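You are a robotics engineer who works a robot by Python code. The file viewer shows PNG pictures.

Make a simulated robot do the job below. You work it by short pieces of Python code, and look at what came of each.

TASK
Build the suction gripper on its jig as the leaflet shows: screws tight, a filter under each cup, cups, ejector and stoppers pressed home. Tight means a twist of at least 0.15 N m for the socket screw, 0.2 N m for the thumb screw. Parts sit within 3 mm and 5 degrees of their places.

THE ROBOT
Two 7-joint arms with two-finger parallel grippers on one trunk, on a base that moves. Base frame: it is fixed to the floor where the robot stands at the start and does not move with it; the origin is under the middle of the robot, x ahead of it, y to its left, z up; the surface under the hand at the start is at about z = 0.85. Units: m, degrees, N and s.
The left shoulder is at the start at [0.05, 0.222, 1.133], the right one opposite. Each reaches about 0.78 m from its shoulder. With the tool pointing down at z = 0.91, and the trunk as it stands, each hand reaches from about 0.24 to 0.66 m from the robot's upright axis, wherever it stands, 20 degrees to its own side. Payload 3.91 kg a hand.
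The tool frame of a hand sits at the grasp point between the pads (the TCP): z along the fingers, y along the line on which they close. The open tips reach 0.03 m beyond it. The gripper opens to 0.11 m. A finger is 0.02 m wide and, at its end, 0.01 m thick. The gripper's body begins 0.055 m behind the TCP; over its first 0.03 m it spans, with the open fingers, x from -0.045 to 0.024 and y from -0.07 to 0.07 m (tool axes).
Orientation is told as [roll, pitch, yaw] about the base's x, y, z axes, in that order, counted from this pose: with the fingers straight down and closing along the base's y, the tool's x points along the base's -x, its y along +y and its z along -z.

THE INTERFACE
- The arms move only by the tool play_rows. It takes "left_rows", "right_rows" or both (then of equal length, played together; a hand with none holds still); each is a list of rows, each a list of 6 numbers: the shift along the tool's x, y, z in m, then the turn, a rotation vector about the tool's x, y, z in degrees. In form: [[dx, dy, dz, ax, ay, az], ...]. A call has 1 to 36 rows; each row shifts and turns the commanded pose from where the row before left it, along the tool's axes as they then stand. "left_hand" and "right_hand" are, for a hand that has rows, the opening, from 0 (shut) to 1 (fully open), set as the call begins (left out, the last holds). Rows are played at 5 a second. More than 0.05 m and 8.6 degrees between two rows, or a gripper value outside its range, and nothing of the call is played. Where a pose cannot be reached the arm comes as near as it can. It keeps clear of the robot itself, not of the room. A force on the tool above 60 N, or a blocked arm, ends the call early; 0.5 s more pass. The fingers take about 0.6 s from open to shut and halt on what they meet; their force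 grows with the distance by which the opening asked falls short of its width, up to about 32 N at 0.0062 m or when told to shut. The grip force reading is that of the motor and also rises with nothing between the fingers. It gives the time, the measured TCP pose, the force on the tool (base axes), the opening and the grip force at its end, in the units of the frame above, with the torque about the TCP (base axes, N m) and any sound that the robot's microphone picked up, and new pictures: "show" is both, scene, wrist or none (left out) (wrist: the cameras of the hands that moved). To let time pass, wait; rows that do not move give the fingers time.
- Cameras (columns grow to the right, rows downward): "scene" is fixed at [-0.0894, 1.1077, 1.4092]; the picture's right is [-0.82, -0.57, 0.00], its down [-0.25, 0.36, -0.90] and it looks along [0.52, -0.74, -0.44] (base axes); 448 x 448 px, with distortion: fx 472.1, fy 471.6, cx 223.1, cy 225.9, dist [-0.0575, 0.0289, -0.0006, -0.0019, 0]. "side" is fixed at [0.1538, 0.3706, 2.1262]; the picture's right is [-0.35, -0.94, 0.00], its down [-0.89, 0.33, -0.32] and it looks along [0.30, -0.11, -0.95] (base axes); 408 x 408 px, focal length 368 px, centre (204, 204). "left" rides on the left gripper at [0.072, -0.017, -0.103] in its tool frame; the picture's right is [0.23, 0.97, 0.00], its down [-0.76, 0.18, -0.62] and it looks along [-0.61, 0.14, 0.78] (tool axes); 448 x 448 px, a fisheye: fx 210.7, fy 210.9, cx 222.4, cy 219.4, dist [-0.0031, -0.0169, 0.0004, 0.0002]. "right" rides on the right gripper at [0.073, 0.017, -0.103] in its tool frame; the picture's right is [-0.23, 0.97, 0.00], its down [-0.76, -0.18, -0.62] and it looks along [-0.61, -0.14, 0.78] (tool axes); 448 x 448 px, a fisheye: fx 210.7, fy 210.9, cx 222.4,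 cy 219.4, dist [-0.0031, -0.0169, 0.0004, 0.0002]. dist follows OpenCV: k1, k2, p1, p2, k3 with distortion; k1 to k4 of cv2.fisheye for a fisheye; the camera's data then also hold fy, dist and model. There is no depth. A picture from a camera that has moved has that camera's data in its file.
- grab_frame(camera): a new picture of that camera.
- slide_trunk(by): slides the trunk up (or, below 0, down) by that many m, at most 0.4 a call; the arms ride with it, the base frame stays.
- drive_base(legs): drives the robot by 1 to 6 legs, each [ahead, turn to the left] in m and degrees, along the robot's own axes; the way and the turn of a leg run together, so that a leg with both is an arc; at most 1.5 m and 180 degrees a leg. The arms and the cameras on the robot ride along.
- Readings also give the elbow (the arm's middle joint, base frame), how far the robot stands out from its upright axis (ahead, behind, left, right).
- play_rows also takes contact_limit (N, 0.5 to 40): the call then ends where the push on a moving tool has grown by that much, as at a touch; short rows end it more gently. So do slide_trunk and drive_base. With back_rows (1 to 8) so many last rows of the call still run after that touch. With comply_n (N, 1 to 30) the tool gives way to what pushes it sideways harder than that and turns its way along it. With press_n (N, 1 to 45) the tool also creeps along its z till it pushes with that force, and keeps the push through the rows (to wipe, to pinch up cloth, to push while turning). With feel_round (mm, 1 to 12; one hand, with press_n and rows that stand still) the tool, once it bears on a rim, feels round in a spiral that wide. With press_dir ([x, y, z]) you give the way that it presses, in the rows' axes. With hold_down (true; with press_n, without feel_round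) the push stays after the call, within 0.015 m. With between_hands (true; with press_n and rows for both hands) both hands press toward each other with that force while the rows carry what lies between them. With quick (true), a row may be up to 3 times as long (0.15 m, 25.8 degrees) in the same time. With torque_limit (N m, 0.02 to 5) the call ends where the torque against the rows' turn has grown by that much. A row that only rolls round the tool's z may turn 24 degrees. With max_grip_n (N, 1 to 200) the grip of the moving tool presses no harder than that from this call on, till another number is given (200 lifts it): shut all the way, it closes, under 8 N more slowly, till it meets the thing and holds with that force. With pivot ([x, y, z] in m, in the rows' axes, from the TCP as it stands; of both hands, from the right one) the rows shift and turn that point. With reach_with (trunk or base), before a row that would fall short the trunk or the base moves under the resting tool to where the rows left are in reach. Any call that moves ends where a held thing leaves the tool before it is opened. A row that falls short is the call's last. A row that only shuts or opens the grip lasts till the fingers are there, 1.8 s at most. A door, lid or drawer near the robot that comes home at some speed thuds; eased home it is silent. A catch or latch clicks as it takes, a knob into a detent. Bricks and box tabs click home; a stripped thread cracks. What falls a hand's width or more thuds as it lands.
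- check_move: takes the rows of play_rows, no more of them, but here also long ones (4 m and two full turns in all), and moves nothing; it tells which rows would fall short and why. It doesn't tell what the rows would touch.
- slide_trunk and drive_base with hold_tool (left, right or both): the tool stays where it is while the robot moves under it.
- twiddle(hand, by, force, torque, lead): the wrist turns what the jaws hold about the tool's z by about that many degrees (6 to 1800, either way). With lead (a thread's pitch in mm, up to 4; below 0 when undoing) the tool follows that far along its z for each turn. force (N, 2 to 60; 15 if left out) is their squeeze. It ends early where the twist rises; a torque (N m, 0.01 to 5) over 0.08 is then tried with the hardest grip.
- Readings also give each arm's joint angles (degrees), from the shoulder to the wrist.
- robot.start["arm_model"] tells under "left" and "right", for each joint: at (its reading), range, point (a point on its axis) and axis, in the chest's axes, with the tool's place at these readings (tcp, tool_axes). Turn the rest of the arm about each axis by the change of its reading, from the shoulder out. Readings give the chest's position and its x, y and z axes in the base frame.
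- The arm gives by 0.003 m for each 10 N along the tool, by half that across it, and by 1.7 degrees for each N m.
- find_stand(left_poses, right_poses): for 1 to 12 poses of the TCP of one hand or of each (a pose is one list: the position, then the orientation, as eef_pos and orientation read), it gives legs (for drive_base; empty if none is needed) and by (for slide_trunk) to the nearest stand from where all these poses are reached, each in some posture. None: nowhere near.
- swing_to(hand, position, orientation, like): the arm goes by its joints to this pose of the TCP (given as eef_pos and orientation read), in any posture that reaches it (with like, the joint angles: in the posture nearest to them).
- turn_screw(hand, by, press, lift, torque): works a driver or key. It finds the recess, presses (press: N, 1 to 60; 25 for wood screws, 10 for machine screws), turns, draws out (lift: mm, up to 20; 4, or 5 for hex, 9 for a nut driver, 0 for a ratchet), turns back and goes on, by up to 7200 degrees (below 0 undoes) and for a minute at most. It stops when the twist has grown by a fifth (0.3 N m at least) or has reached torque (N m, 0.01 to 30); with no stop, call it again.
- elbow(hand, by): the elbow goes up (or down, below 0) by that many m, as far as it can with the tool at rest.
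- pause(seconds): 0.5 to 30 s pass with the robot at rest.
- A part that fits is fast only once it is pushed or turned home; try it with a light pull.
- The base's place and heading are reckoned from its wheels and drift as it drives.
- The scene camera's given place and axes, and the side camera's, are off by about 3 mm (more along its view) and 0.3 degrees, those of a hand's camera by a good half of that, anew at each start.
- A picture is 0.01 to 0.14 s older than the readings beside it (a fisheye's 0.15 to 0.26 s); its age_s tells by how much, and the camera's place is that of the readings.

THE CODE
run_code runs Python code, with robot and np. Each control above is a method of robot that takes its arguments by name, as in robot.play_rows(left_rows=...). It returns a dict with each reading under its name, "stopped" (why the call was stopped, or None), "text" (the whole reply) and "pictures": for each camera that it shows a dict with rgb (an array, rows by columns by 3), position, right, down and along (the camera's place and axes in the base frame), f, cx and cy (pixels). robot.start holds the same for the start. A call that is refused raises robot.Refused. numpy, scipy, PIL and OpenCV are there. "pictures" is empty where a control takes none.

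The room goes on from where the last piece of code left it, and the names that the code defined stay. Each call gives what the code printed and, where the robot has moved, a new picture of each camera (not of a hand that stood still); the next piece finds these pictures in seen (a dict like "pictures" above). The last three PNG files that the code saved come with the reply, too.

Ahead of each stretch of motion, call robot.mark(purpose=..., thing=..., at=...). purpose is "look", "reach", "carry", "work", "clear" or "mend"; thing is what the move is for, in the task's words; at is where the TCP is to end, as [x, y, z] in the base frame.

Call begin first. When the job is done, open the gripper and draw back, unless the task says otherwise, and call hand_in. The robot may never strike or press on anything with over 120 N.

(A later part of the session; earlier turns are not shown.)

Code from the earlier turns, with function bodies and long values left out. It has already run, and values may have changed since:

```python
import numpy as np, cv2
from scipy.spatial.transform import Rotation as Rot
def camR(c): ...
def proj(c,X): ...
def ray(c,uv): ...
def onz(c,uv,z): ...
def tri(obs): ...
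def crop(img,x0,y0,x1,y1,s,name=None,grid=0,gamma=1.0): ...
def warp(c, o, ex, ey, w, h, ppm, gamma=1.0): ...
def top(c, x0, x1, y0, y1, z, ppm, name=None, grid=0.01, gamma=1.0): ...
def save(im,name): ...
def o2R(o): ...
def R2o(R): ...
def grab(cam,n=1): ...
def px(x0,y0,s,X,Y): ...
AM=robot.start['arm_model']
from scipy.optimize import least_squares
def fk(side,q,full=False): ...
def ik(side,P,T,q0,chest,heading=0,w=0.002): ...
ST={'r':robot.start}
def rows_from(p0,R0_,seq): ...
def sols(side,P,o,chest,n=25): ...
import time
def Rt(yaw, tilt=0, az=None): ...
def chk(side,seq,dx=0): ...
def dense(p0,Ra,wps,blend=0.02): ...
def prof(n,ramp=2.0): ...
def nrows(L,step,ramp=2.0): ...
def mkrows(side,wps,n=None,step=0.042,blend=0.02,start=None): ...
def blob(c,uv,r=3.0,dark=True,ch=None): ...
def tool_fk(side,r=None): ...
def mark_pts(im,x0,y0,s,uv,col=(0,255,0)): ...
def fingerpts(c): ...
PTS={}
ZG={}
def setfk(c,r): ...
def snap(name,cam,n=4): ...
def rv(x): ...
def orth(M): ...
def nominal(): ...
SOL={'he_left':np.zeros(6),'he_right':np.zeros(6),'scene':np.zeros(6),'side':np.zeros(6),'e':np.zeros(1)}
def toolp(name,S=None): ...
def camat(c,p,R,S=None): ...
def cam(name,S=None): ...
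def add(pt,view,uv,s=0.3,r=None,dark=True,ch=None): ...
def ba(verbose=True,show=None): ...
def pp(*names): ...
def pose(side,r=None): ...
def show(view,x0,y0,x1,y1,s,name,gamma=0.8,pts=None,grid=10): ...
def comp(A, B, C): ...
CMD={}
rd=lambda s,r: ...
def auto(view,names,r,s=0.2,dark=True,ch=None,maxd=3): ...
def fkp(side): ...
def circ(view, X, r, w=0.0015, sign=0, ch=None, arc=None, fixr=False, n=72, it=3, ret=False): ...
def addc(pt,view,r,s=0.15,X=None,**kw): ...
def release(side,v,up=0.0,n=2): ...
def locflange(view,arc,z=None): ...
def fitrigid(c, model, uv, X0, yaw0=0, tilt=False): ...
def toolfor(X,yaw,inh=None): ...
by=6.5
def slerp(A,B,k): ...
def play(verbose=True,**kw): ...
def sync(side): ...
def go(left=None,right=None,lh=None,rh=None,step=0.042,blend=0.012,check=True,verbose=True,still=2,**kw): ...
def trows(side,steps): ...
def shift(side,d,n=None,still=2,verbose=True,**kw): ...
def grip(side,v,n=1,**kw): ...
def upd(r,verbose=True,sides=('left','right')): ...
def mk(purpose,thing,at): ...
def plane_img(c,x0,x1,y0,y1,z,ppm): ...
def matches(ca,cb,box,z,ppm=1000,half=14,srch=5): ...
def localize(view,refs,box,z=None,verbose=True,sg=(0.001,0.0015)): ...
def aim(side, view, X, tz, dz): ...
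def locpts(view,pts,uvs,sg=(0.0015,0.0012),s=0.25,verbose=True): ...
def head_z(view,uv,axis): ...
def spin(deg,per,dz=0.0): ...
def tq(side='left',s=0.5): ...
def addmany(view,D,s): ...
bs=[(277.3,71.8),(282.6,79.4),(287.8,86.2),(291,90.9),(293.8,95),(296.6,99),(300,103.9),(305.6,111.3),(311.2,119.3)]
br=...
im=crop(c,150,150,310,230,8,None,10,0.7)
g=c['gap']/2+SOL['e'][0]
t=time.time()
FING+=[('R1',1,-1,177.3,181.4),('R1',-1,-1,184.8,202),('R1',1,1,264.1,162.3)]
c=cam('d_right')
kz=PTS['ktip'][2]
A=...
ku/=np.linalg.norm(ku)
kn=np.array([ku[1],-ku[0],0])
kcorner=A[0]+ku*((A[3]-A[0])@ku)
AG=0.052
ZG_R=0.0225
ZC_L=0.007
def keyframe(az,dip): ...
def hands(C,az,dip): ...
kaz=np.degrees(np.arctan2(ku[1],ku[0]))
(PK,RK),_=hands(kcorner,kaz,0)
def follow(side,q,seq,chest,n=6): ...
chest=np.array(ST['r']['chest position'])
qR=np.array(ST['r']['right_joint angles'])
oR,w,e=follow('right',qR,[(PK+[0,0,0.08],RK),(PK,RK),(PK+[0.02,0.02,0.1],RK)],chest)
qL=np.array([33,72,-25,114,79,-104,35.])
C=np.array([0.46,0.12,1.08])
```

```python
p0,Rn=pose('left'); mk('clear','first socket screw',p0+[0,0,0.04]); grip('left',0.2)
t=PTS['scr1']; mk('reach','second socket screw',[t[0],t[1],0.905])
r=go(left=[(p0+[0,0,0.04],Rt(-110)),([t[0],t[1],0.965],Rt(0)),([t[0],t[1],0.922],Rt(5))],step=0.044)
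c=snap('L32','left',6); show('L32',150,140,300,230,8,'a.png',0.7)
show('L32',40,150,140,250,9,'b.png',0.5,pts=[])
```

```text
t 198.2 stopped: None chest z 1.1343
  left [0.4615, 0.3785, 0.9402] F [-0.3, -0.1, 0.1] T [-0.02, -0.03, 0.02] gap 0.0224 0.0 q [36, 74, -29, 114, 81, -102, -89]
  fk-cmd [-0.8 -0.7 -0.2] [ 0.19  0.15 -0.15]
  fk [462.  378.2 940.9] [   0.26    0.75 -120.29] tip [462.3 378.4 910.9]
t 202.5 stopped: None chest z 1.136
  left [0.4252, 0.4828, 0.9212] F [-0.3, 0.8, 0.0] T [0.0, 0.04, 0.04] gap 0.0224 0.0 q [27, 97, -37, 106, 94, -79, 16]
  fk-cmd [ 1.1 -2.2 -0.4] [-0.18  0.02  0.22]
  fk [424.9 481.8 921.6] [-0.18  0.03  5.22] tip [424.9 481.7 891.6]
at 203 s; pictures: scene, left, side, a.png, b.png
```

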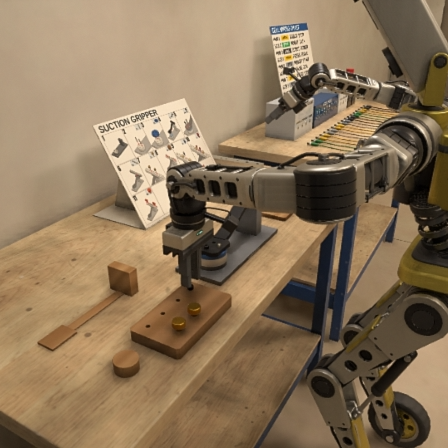

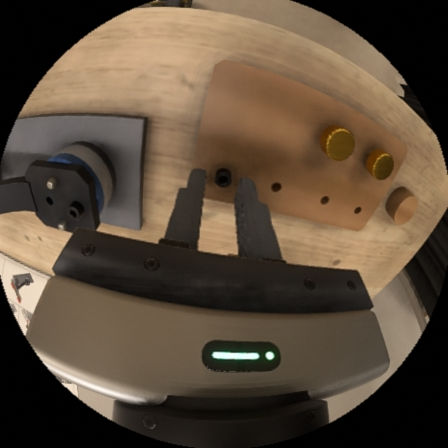

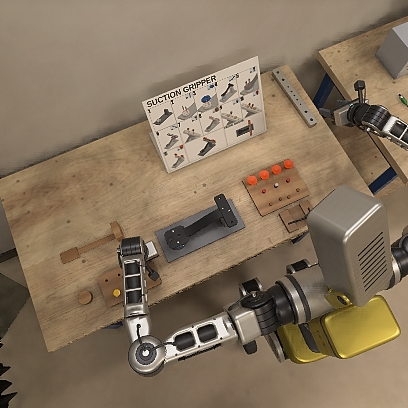

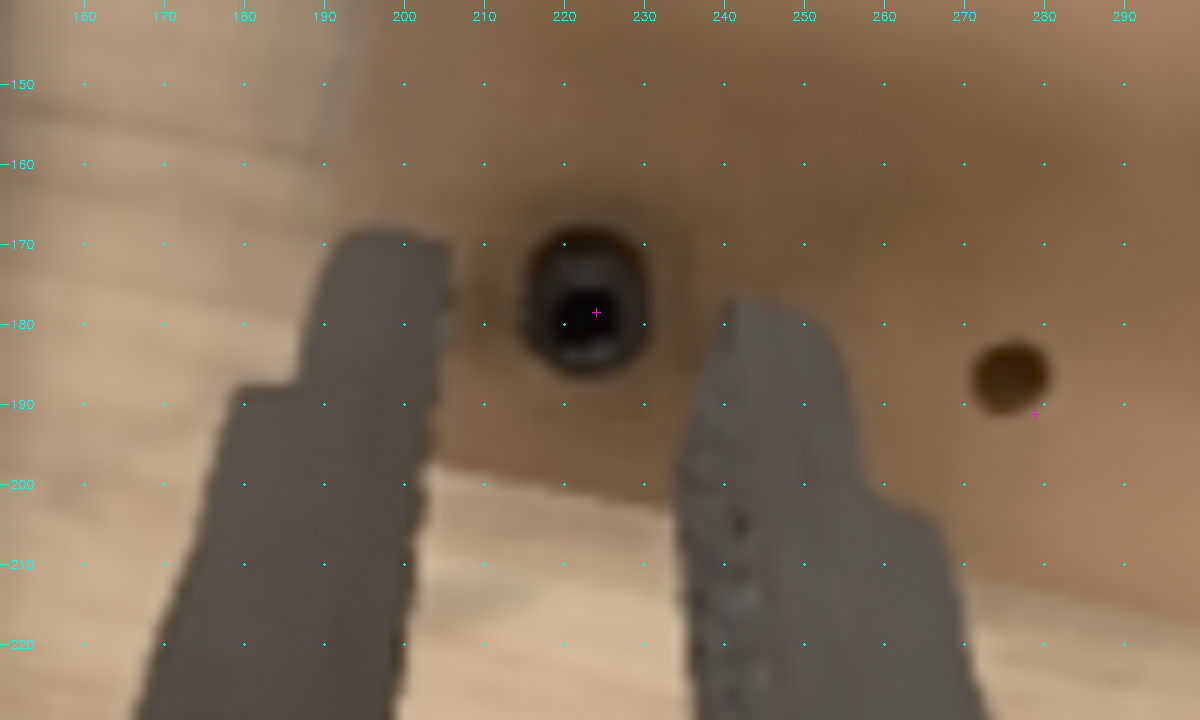

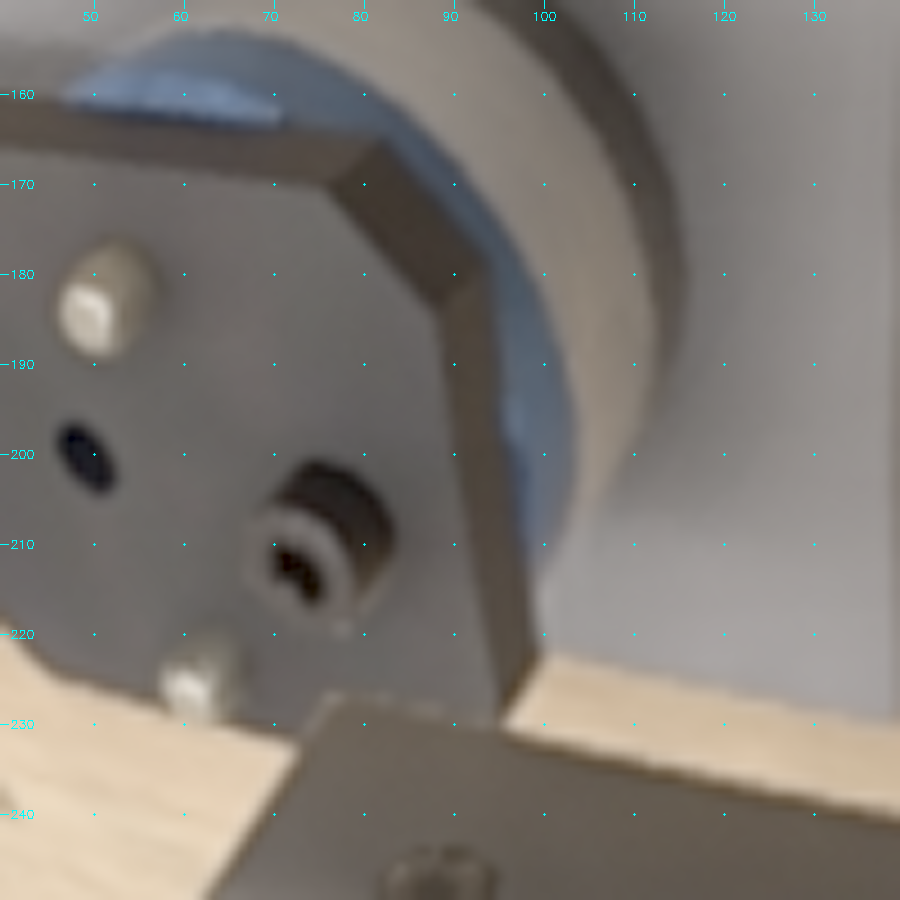

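```python
c=cam('L32')
p,R=locpts('L32',['scr1','pin1base','pin2base'],[(222.6,179.2),blob(c,(325,200),5),blob(c,(358,210),4.5)])
d=aim('left','L32',PTS['scr1'],0.027,PTS['pin1base'][2]+0.002+0.03-p[2]); print(d)
r=shift('left',d,n=3,contact_limit=6)
snap('L33','left',4); c=cam('L33'); uvs=blob(c,proj(c,PTS['scr1'])[0],6.5); print(uvs)
p,R=locpts('L33',['scr1','pin1base','pin2base'],[uvs,blob(c,proj(c,PTS['pin1base'])[0],5),blob(c,proj(c,PTS['pin2base'])[0],4.5)])
s_in=R.T@(PTS['scr1']-p); print('screw in tool',s_in*1000)
show('L33',170,140,290,230,9,'a.png',0.7)
```

```text
L32 d [-0.32  0.94 -0.96  0.01 -0.   -0.02] res px [ 0.1 -0.1 -0.1  0.2  0.  -0. ]
[-0.00079725  0.00134374 -0.01513332]
t 203.8 stopped: None chest z 1.136
  left [0.4235, 0.4851, 0.9061] F [0.0, 0.0, -0.5] T [0.02, 0.01, 0.0] gap 0.0224 0.0 q [26, 97, -39, 105, 93, -76, 16]
  fk-cmd [ 0.1 -0.2  0.4] [-0.17  0.04  0.06]
  fk [423.8 483.8 907. ] [-0.22  0.07  5.13] tip [423.8 483.7 877. ]
(219.14262889191693, 189.6920518063622)
   L33 d [-0.24  1.09 -1.17  0.02 -0.   -0.04] res px [ 0.1 -0.2 -0.   0.2 -0.1  0.1]
screw in tool [-0.18950844 -0.84870724 24.22145624]
at 204 s; pictures: scene, left, side, a.png
```

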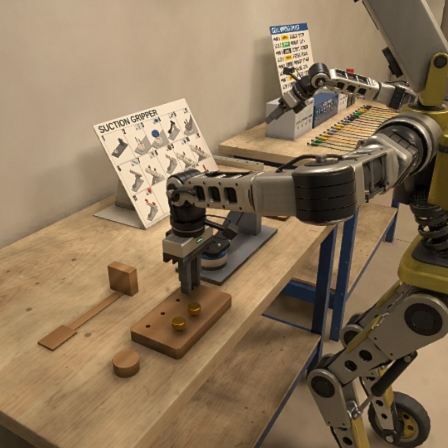

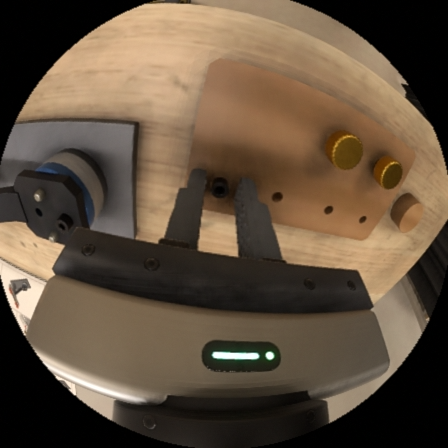

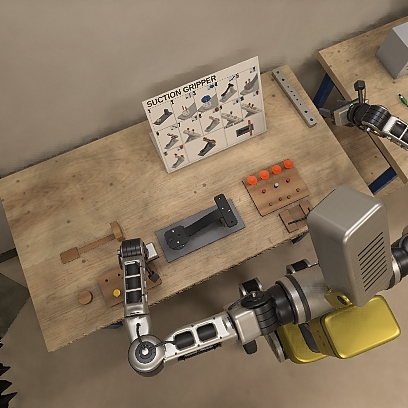

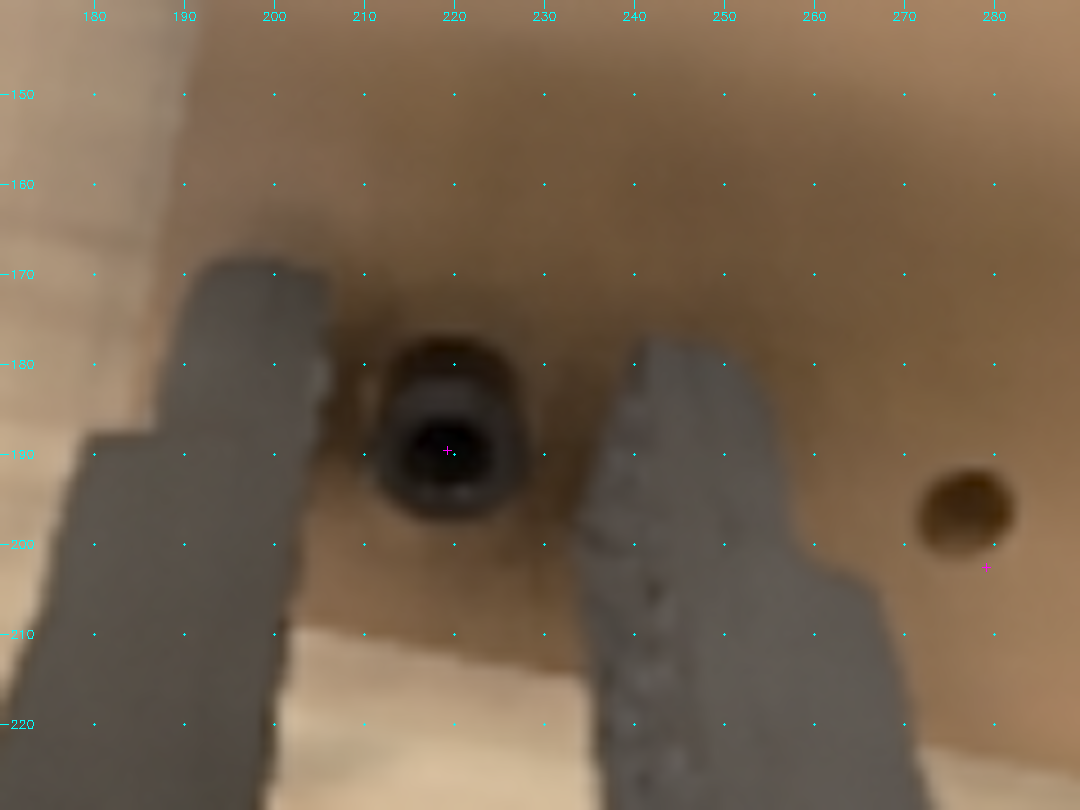

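```python
r=play(left_rows=[[0,-0.0006,0,0,0,0]]+[[0.]*6]*2,left_hand=0.0)
sbot=np.array([-0.0001,0,0.0545]); p0,Rn=pose('left'); Rg=Rt(5)
PIN=[PTS['fl_near']+[0,0,0.0275],PTS['fl_far']+[0,0,0.0275]]; hr=PTS['fl_r']+[0,0,0.020]; hl=PTS['fl_l']+[0,0,0.020]; SL=hl+[0,0,0.007]
tgt=hr+[0,0,0.006]-Rg@sbot
mk('carry','second socket screw',[hr[0],hr[1],0.945])
r=go(left=[(p0+[0,0,0.08],Rn),(tgt+[0,0.004,0.022],Rg),(tgt,Rg)],step=0.032)
snap('L34','left',6); p,R=toolp('L34')
show('L34',170,110,300,230,8,'a.png',0.55,pts=[hr,p+R@sbot,SL]+PIN)
```

```text
t 204.8 stopped: None chest z 1.136
  left [0.4235, 0.4852, 0.9063] F [0.3, -0.3, 1.0] T [0.01, 0.03, 0.02] gap 0.0116 32.1 q [26, 97, -39, 105, 93, -76, 16]
  fk-cmd [0.2 1.1 1. ] [-0.03 -0.07  0.09]
  fk [424.  484.4 907.9] [-0.14 -0.04  5.17] tip [424.  484.3 877.9]
t 207.3 stopped: None chest z 1.1333
  left [0.4642, 0.3473, 0.9685] F [-0.7, -0.2, -0.8] T [-0.03, 0.01, 0.02] gap 0.0116 31.8 q [51, 72, -40, 116, 85, -106, 43]
  fk-cmd [-2.   2.5 -0.9] [-0.16 -0.02  0.21]
  fk [463.4 347.4 969.1] [-0.16 -0.    5.21] tip [463.4 347.3 939.1]
at 207 s; pictures: scene, left, side, a.png
```

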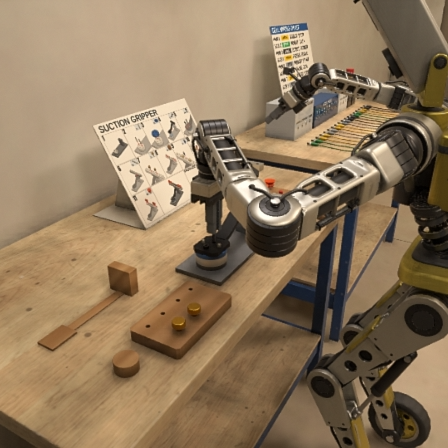

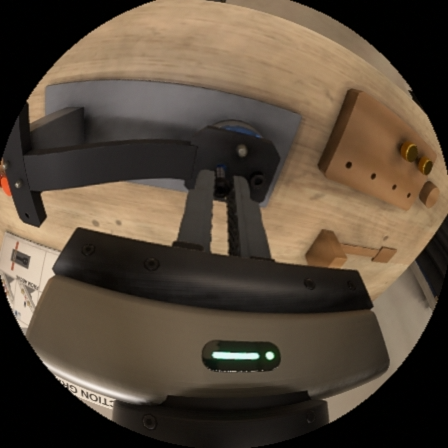

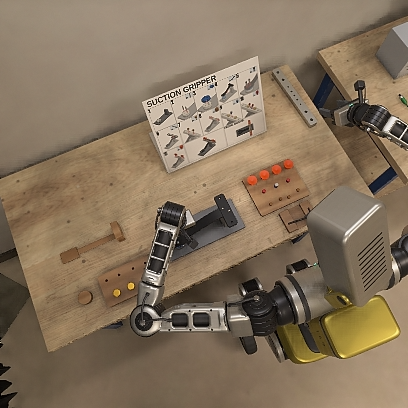

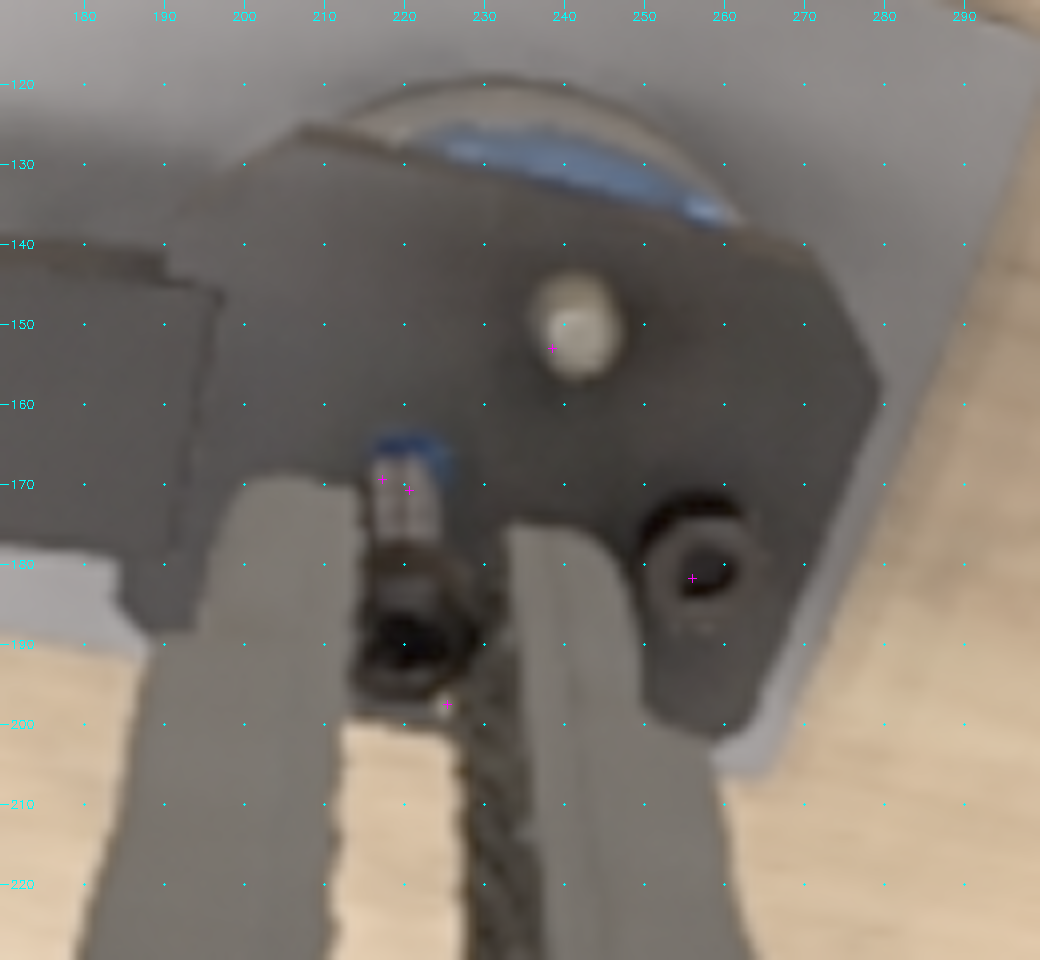

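```python
off=np.array([0,0.001,0])
p,R=locpts('L34',[PIN[0]+off,hr+off,SL],[(241.8,152.2),(220.7,168.4),(257.4,180.6)]); b=p+R@sbot; print(b*1000,(hr+off*0.5-b)*1000)
e=(hr+off*0.5-b)[:2]; assert np.abs(e).max()<0.002
mk('work','second socket screw',[hr[0],hr[1],0.945])
r=play(left_rows=trows('left',[np.r_[e*0.8,-0.001],[0,0,-0.002],[0,0,-0.002],[0,0,-0.003]]+[[0,0,-0.004]]*4+[[0,0,-0.002]]*3),contact_limit=4)
print('bottom',(pose('left')[0]+pose('left')[1]@sbot)*1000)
```

```text
L34 d [ 0.95 -1.41  1.45 -0.01 -0.    0.01] res px [-0.   0.1 -0.3  0.1  0.4 -0.2]
[464.48998107 345.81223061 916.02966544] [ 1.0666842  -0.44999347 -6.57946245]
t 209.7 stopped: stopped in row 9 (left hand): the force on the tool changed by as much as was asked; the commanded pose now lies on the row's line, as far along as the tool got chest z 1.1333
  left [0.4649, 0.3449, 0.9463] F [0.1, 0.2, 0.8] T [-0.01, 0.01, 0.02] gap 0.0116 31.9 q [48, 72, -41, 116, 83, -103, 43]
  fk-cmd [0. 0. 0.] [0.11 0.01 0.1 ]
  fk [464.2 346.2 946.1] [ 0.07 -0.    5.16] tip [464.2 346.2 916.1]
bottom [464.33721931 346.22777737 891.62076174]
at 210 s; pictures: scene, left, side
```

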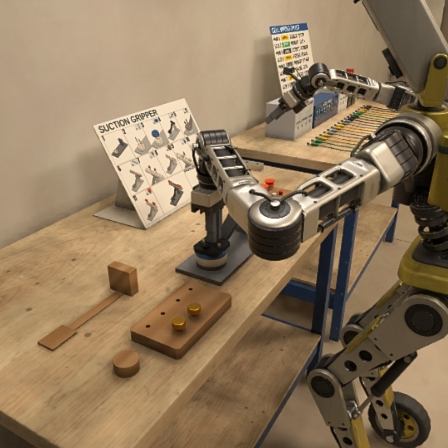

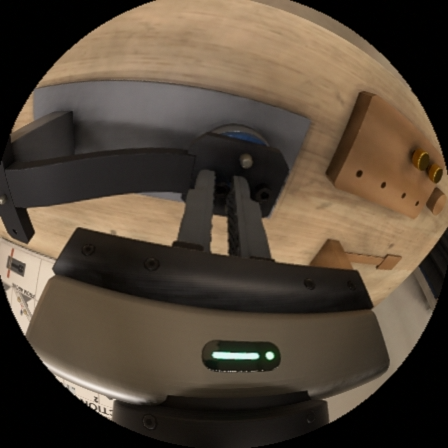

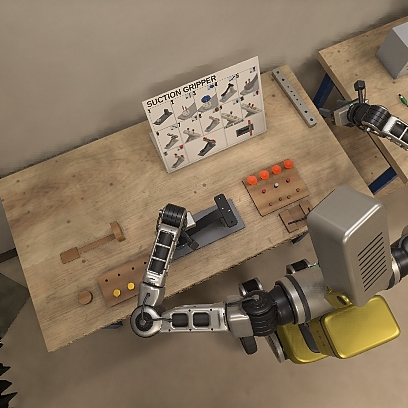

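```python
def ease(deg,dz=0.0,mx=23.5):
    n=nrows(abs(deg),mx,1.5); u=np.diff(np.r_[0,prof(n,1.5)[0]]); return [[0.,0.,float(dz*a),0.,0.,float(deg*a)] for a in u]
def brief(r,side='left'):
    p,R=pose(side); print('  t',r['time_s'],r['stopped'],(p*1000).round(1),R2o(R).round(1),'F',r[side+'_wrist_force'],'Tz',r[side+'_ft_torque'][2],'gap',r[side+'_finger_gap'],'q7',r[side+'_joint angles'][6])
r=play(False,left_rows=ease(194,0.001),torque_limit=0.12); brief(r)
def stroke(lift,deg=310,lim=0.12):
    r=play(False,left_rows=[[0.,0,-lift,0,0,0]]+ease(-deg),left_hand=0.158); brief(r)
    r=play(False,left_rows=[[0.,0,lift/2,0,0,0]]*2,contact_limit=5); brief(r)
    if r['stopped']: return r
    r=play(False,left_rows=[[0.]*6],left_hand=0.0); brief(r)
    r=play(False,left_rows=ease(deg,0.0012*deg/360),torque_limit=lim); brief(r); return r
if not r['stopped']: r=stroke(0.004)
snap('L35','left',4); show('L35',170,130,290,230,8,'a.png',0.5,pts=[])
```

```text
t 212.1 None [465.5 345.9 946. ] [-1.000e-01  1.000e-01  1.708e+02] F [3.0, 1.7, -4.0] Tz -0.02 gap 0.0116 q7 -151.5
  t 215.6 None [466.3 346.1 950. ] [-1.000e-01 -1.000e-01  1.212e+02] F [-0.1, 0.0, -0.9] Tz 0.02 gap 0.0176 q7 158.9
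  t 216.3 None [465.3 345.  945.5] [-1.00e-01 -2.00e-01  1.21e+02] F [-0.1, 0.8, -0.7] Tz -0.03 gap 0.0176 q7 158.8
  t 216.9 None [466.6 346.5 945.8] [ -0.3  -0.2 121. ] F [1.9, 1.5, -0.1] Tz 0.04 gap 0.0117 q7 158.6
  t 220.3 None [467.7 344.5 945.7] [ -0.3  -0.  170.9] F [0.2, 3.2, 0.4] Tz 0.03 gap 0.0116 q7 -151.2
at 220 s; pictures: scene, left, side, a.png
```

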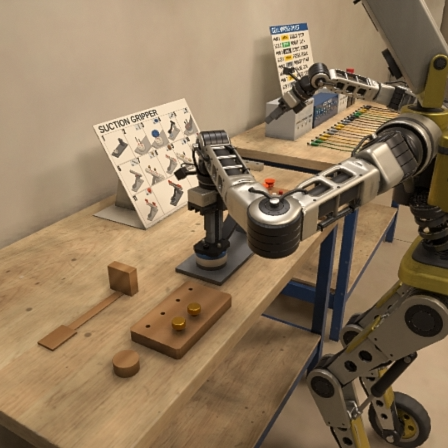

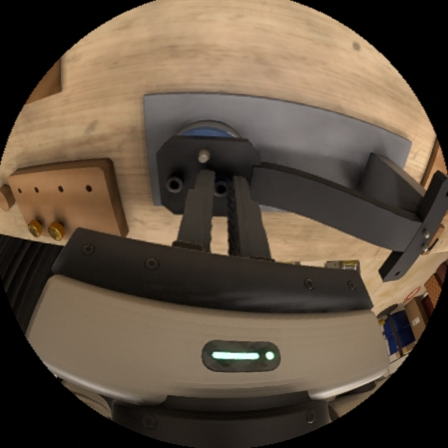

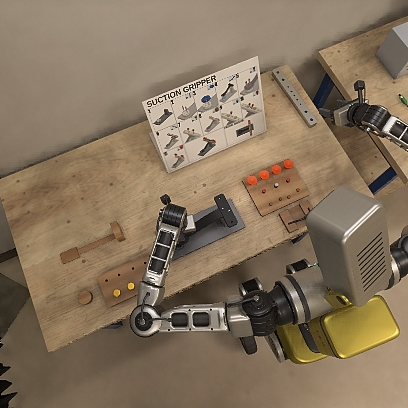

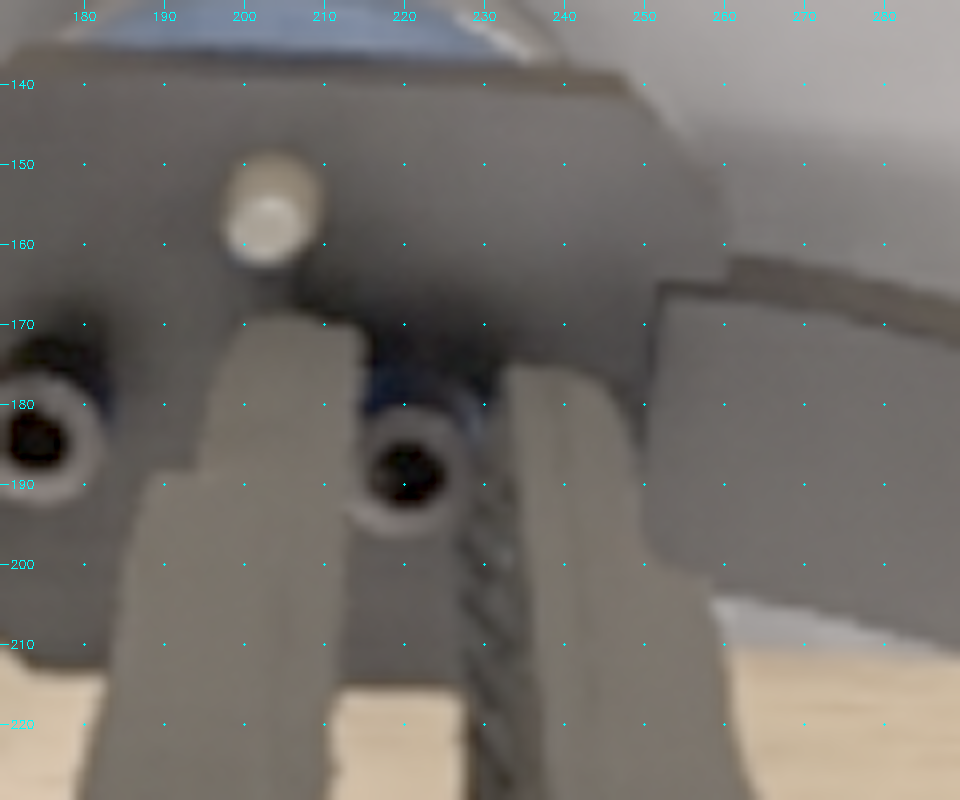

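```python
def headr(view,pin_uv=None):
    c=cam(view); a=blob(c,proj(c,PIN[1]+off)[0],5.5,False); b=blob(c,proj(c,SL)[0],6); h=blob(c,(220.4,188.7),6)
    p,R=locpts(view,[PIN[1]+off,SL],[(a[0],a[1]+0.5),b],verbose=False); print('  tcp',(p*1000).round(1),'head',(head_z(view,h,hr)*1000).round(1),np.round(h,1))
headr('L35')
def stroke(deg=310,lim=0.12,extra=0.0003):
    lift=0.9495-pose('left')[0][2]
    r=play(False,left_rows=[[0.,0,-lift,0,0,0]]+ease(-deg),left_hand=0.158); brief(r)
    r=play(False,left_rows=[[0.,0,(lift+extra)/2,0,0,0]]*2,contact_limit=5); brief(r)
    if r['stopped']: return r
    r=play(False,left_rows=[[0.]*6],left_hand=0.0)
    r=play(False,left_rows=ease(deg,0.0012*deg/360),torque_limit=lim); brief(r); return r
for i in range(3):
    r=stroke()
    if r['stopped']: break
snap('L36','left',4); headr('L36'); show('L36',160,130,290,230,8,'a.png',0.5,pts=[])
```

```text
tcp [464.7 345.9 946.6] head [465.5 345.9 922.8] [220.7 188.8]
  t 223.8 None [467.1 345.3 949.3] [2.000e-01 1.000e-01 1.213e+02] F [0.4, 0.9, -0.3] Tz 0.0 gap 0.0177 q7 158.5
  t 224.5 None [467.4 345.3 946.1] [2.00e-01 1.00e-01 1.21e+02] F [0.7, -0.5, 0.2] Tz 0.0 gap 0.0177 q7 158.1
  t 228.5 None [466.5 344.9 944.8] [-0.000e+00 -1.000e-01  1.706e+02] F [2.7, 1.4, 0.1] Tz 0.01 gap 0.0118 q7 -151.6
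  t 232.2 None [464.9 345.  948.2] [  0.2  -0.  121.1] F [0.1, 0.3, 0.3] Tz 0.01 gap 0.0178 q7 158.9
  t 232.9 None [465.8 345.9 943.6] [  0.2   0.  121. ] F [0.2, -0.3, -0.1] Tz -0.01 gap 0.0178 q7 158.4
  t 236.9 None [465.5 347.1 942.8] [  0.    0.  170.9] F [2.0, 1.4, 2.9] Tz -0.01 gap 0.0118 q7 -151.5
  t 240.5 None [465.5 345.3 949.9] [ -0.   -0.4 120.9] F [-0.4, -0.2, 0.2] Tz -0.02 gap 0.0176 q7 158.6
  t 241.2 None [465.7 344.9 942.8] [ 1.000e-01 -3.000e-01  1.208e+02] F [0.4, -0.3, 0.1] Tz 0.03 gap 0.0176 q7 158.3
  t 245.2 None [466.6 347.2 942. ] [ -0.2   0.4 170.9] F [3.3, -0.4, 1.8] Tz 0.0 gap 0.012 q7 -151.3
  tcp [464.5 346.5 942.7] head [465.5 346.6 919.6] [220.5 189.3]
at 245 s; pictures: scene, left, side, a.png
```

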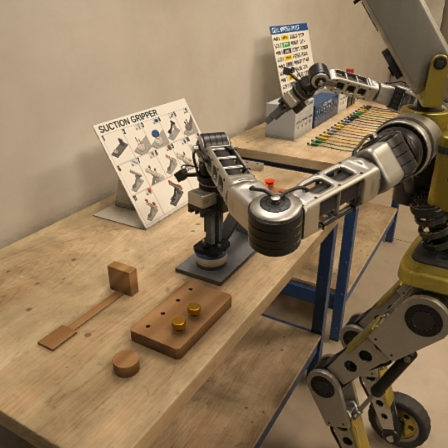

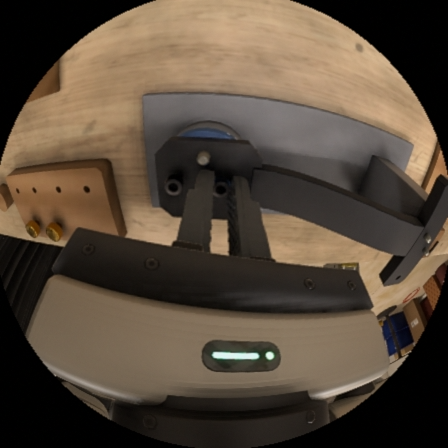

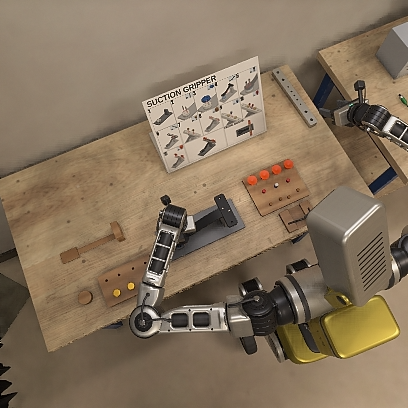

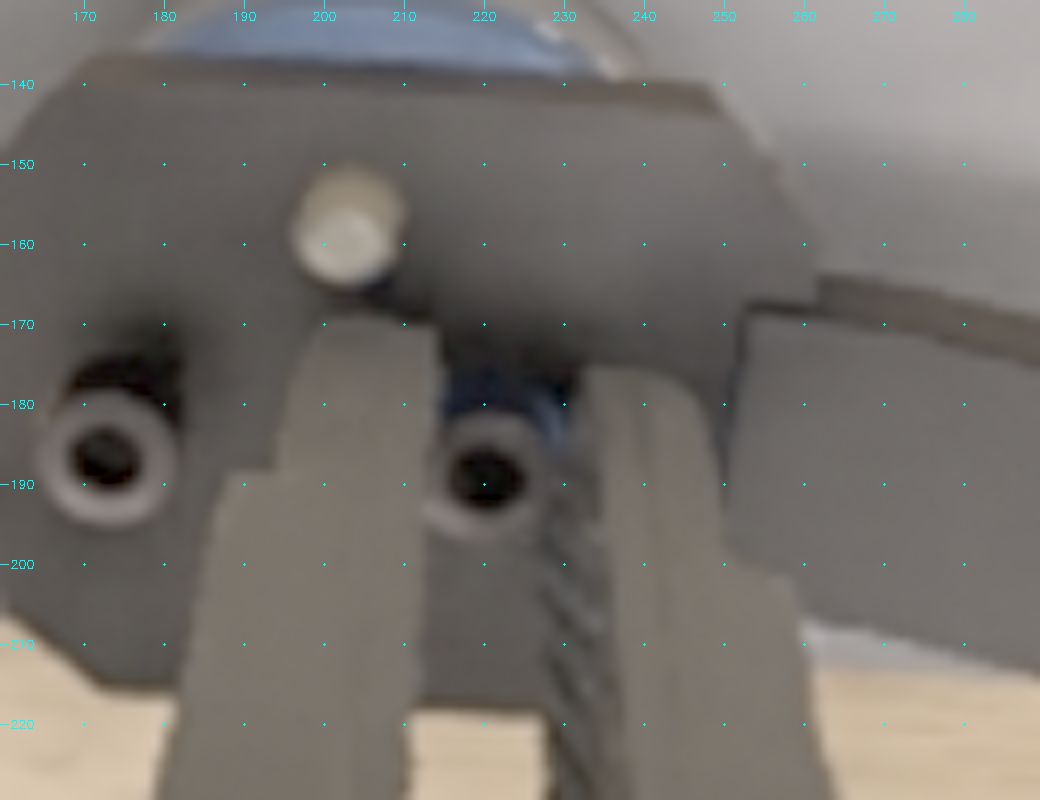

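```python
r=stroke(lim=0.07,extra=-0.0003)
snap('L37','left',4); 
if not r['stopped']: headr('L37')
show('L37',160,130,290,230,8,'a.png',0.5,pts=[])
```

```text
t 248.7 None [465.5 344.5 948.9] [  0.2  -0.2 121.2] F [-0.1, -0.7, -0.1] Tz 0.01 gap 0.0178 q7 158.6
  t 249.5 None [465.6 344.7 940.4] [  0.2  -0.2 120.9] F [-0.5, 0.4, -0.3] Tz 0.0 gap 0.0178 q7 158.2
  t 251.3 stopped in row 5 (left hand): the torque grew by the amount asked; the commanded pose is now the measured one [465.3 344.2 940.5] [ 0.1  0.3 71.3] F [-0.3, -1.7, 0.3] Tz -0.08 gap 0.0113 q7 108.5
at 251 s; pictures: scene, left, side, a.png
```

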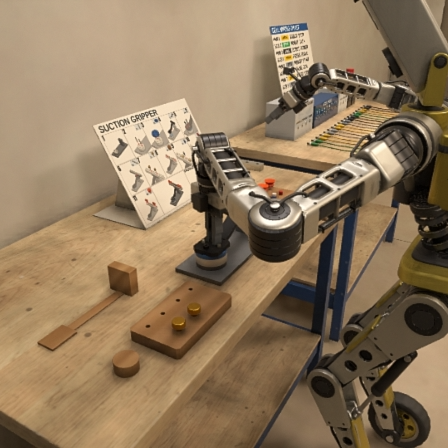

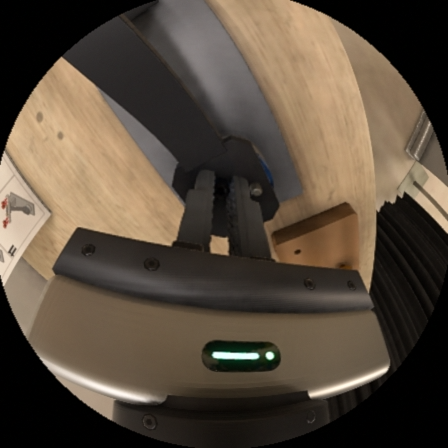

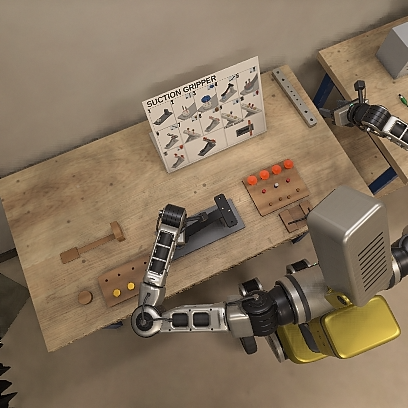

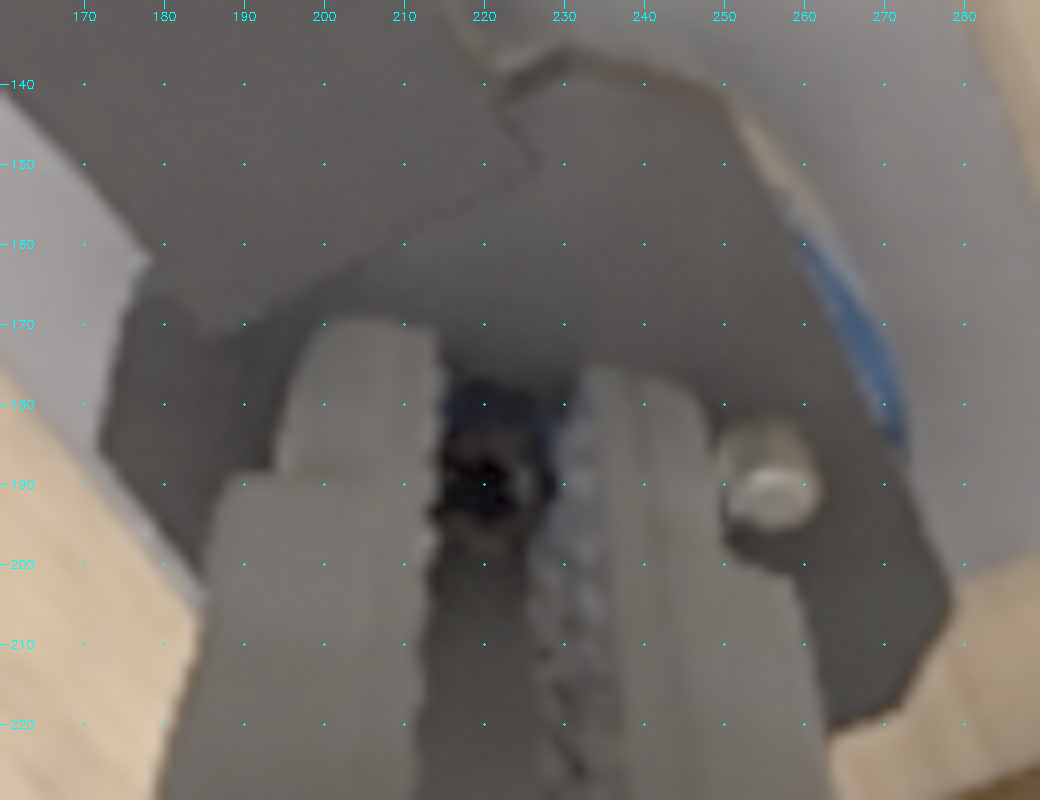

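```python
HC=np.array([0.49,0.09,1.07]); HAZ,HDIP=-60,45
(pR,RR),(pL,RL)=hands(HC,HAZ,HDIP); ha,hs,hn=keyframe(HAZ,HDIP)
p0,Rn=pose('left'); mk('clear','second socket screw',p0+[0,0,0.05])
r=play(False,left_rows=[[0.,0,-0.004,0,0,0],[0.,0,-0.012,0,0,0]],left_hand=0.16)
mk('reach','hex key',PK)
p0,Rn=CMD['left']
r=go(left=[(p0+[0,0,0.07],Rt(50)),([0.47,0.27,1.10],Rt(-50,15,HAZ)),(pL-0.075*ha,RL)],right=[([0.52,-0.2,1.04],Rt(-130,20,by)),(PK+[0,0,0.08],RK),(PK+[0,0,0.03],RK)],lh=0.25,rh=0.25,step=0.046)
c=snap('R2','right',6); snap('L38','left',4); show('R2',150,60,300,240,6,'a.png',0.7)
```

```text
t 258.9 stopped: None chest z 1.1326
  left [0.4592, 0.1414, 1.1263] F [-0.6, 0.6, -0.1] T [-0.03, -0.02, 0.01] gap 0.0274 0.2 q [70, 59, -35, 130, 100, -81, -81]
  right [0.3827, -0.0703, 0.9181] F [-0.2, -1.1, 0.0] T [0.02, -0.01, 0.0] gap 0.0282 0.0 q [81, 31, -87, 130, -97, 94, 11]
  fk-cmd [-2.6 -0.  -1.8] [ 0.29  0.15 -0.25]
  fk [ 458.4  140.2 1126.2] [ 4.4680e+01  2.0000e-02 -1.5025e+02] tip [ 468.9  121.9 1104.8]
  fk-cmd [-0.4  0.7  0.4] [ 0.07 -0.2  -0.23]
  fk [381.7 -71.5 918.4] [ 2.000e-01  8.000e-02 -9.176e+01] tip [381.8 -71.4 888.4]
at 259 s; pictures: scene, right, left, side, a.png
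```

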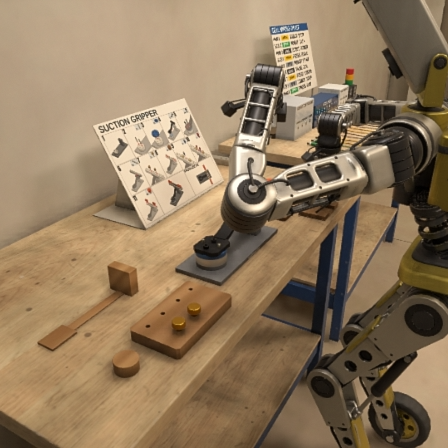

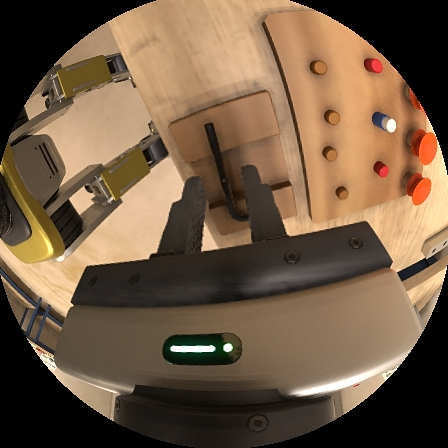

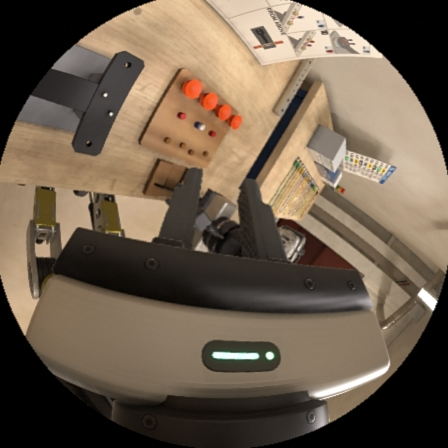

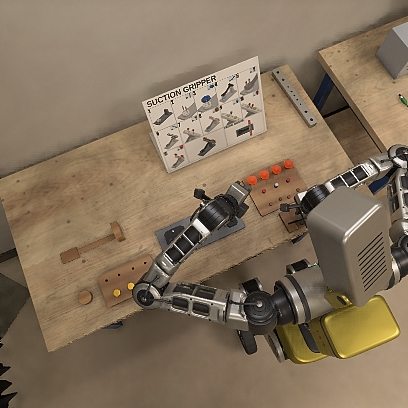

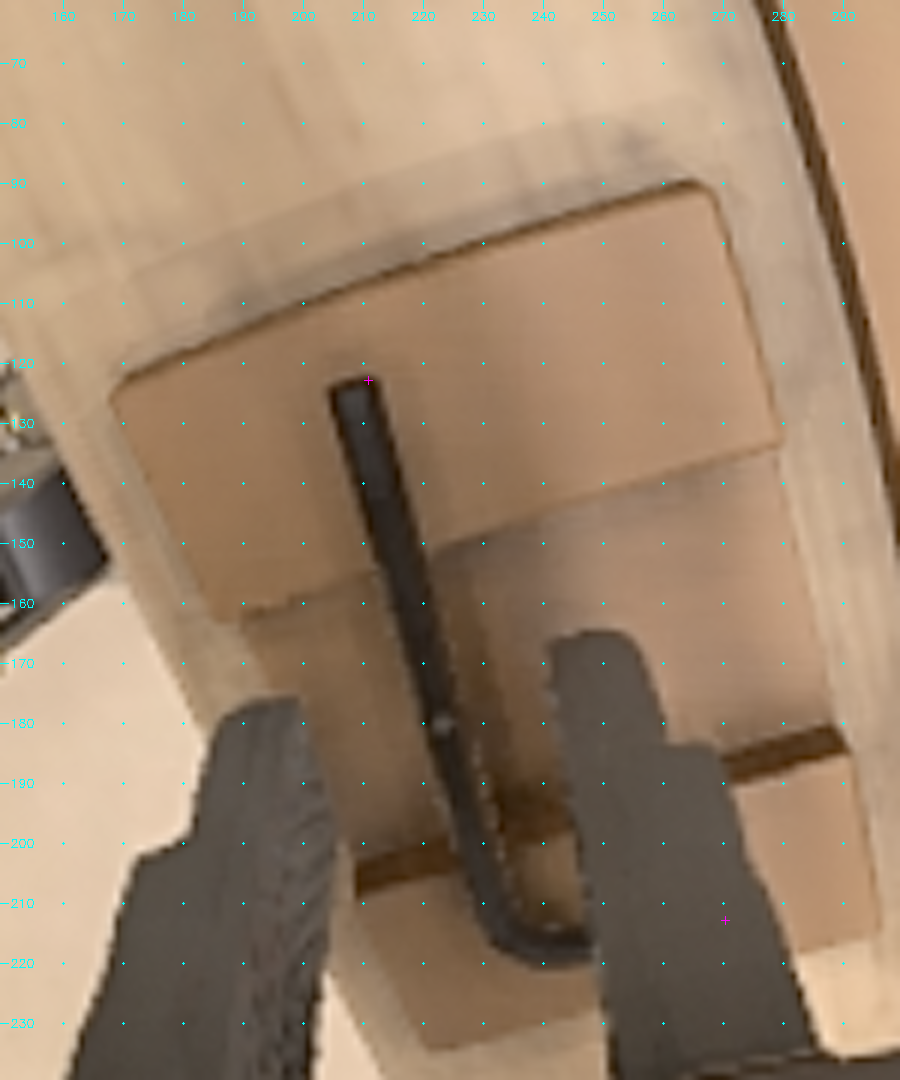

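```python
show('R2',300,45,448,215,6,'a.png',0.9)
show('L38',60,40,255,175,7,'b.png',0.7)
```

```text
at 259 s; pictures: a.png, b.png
```

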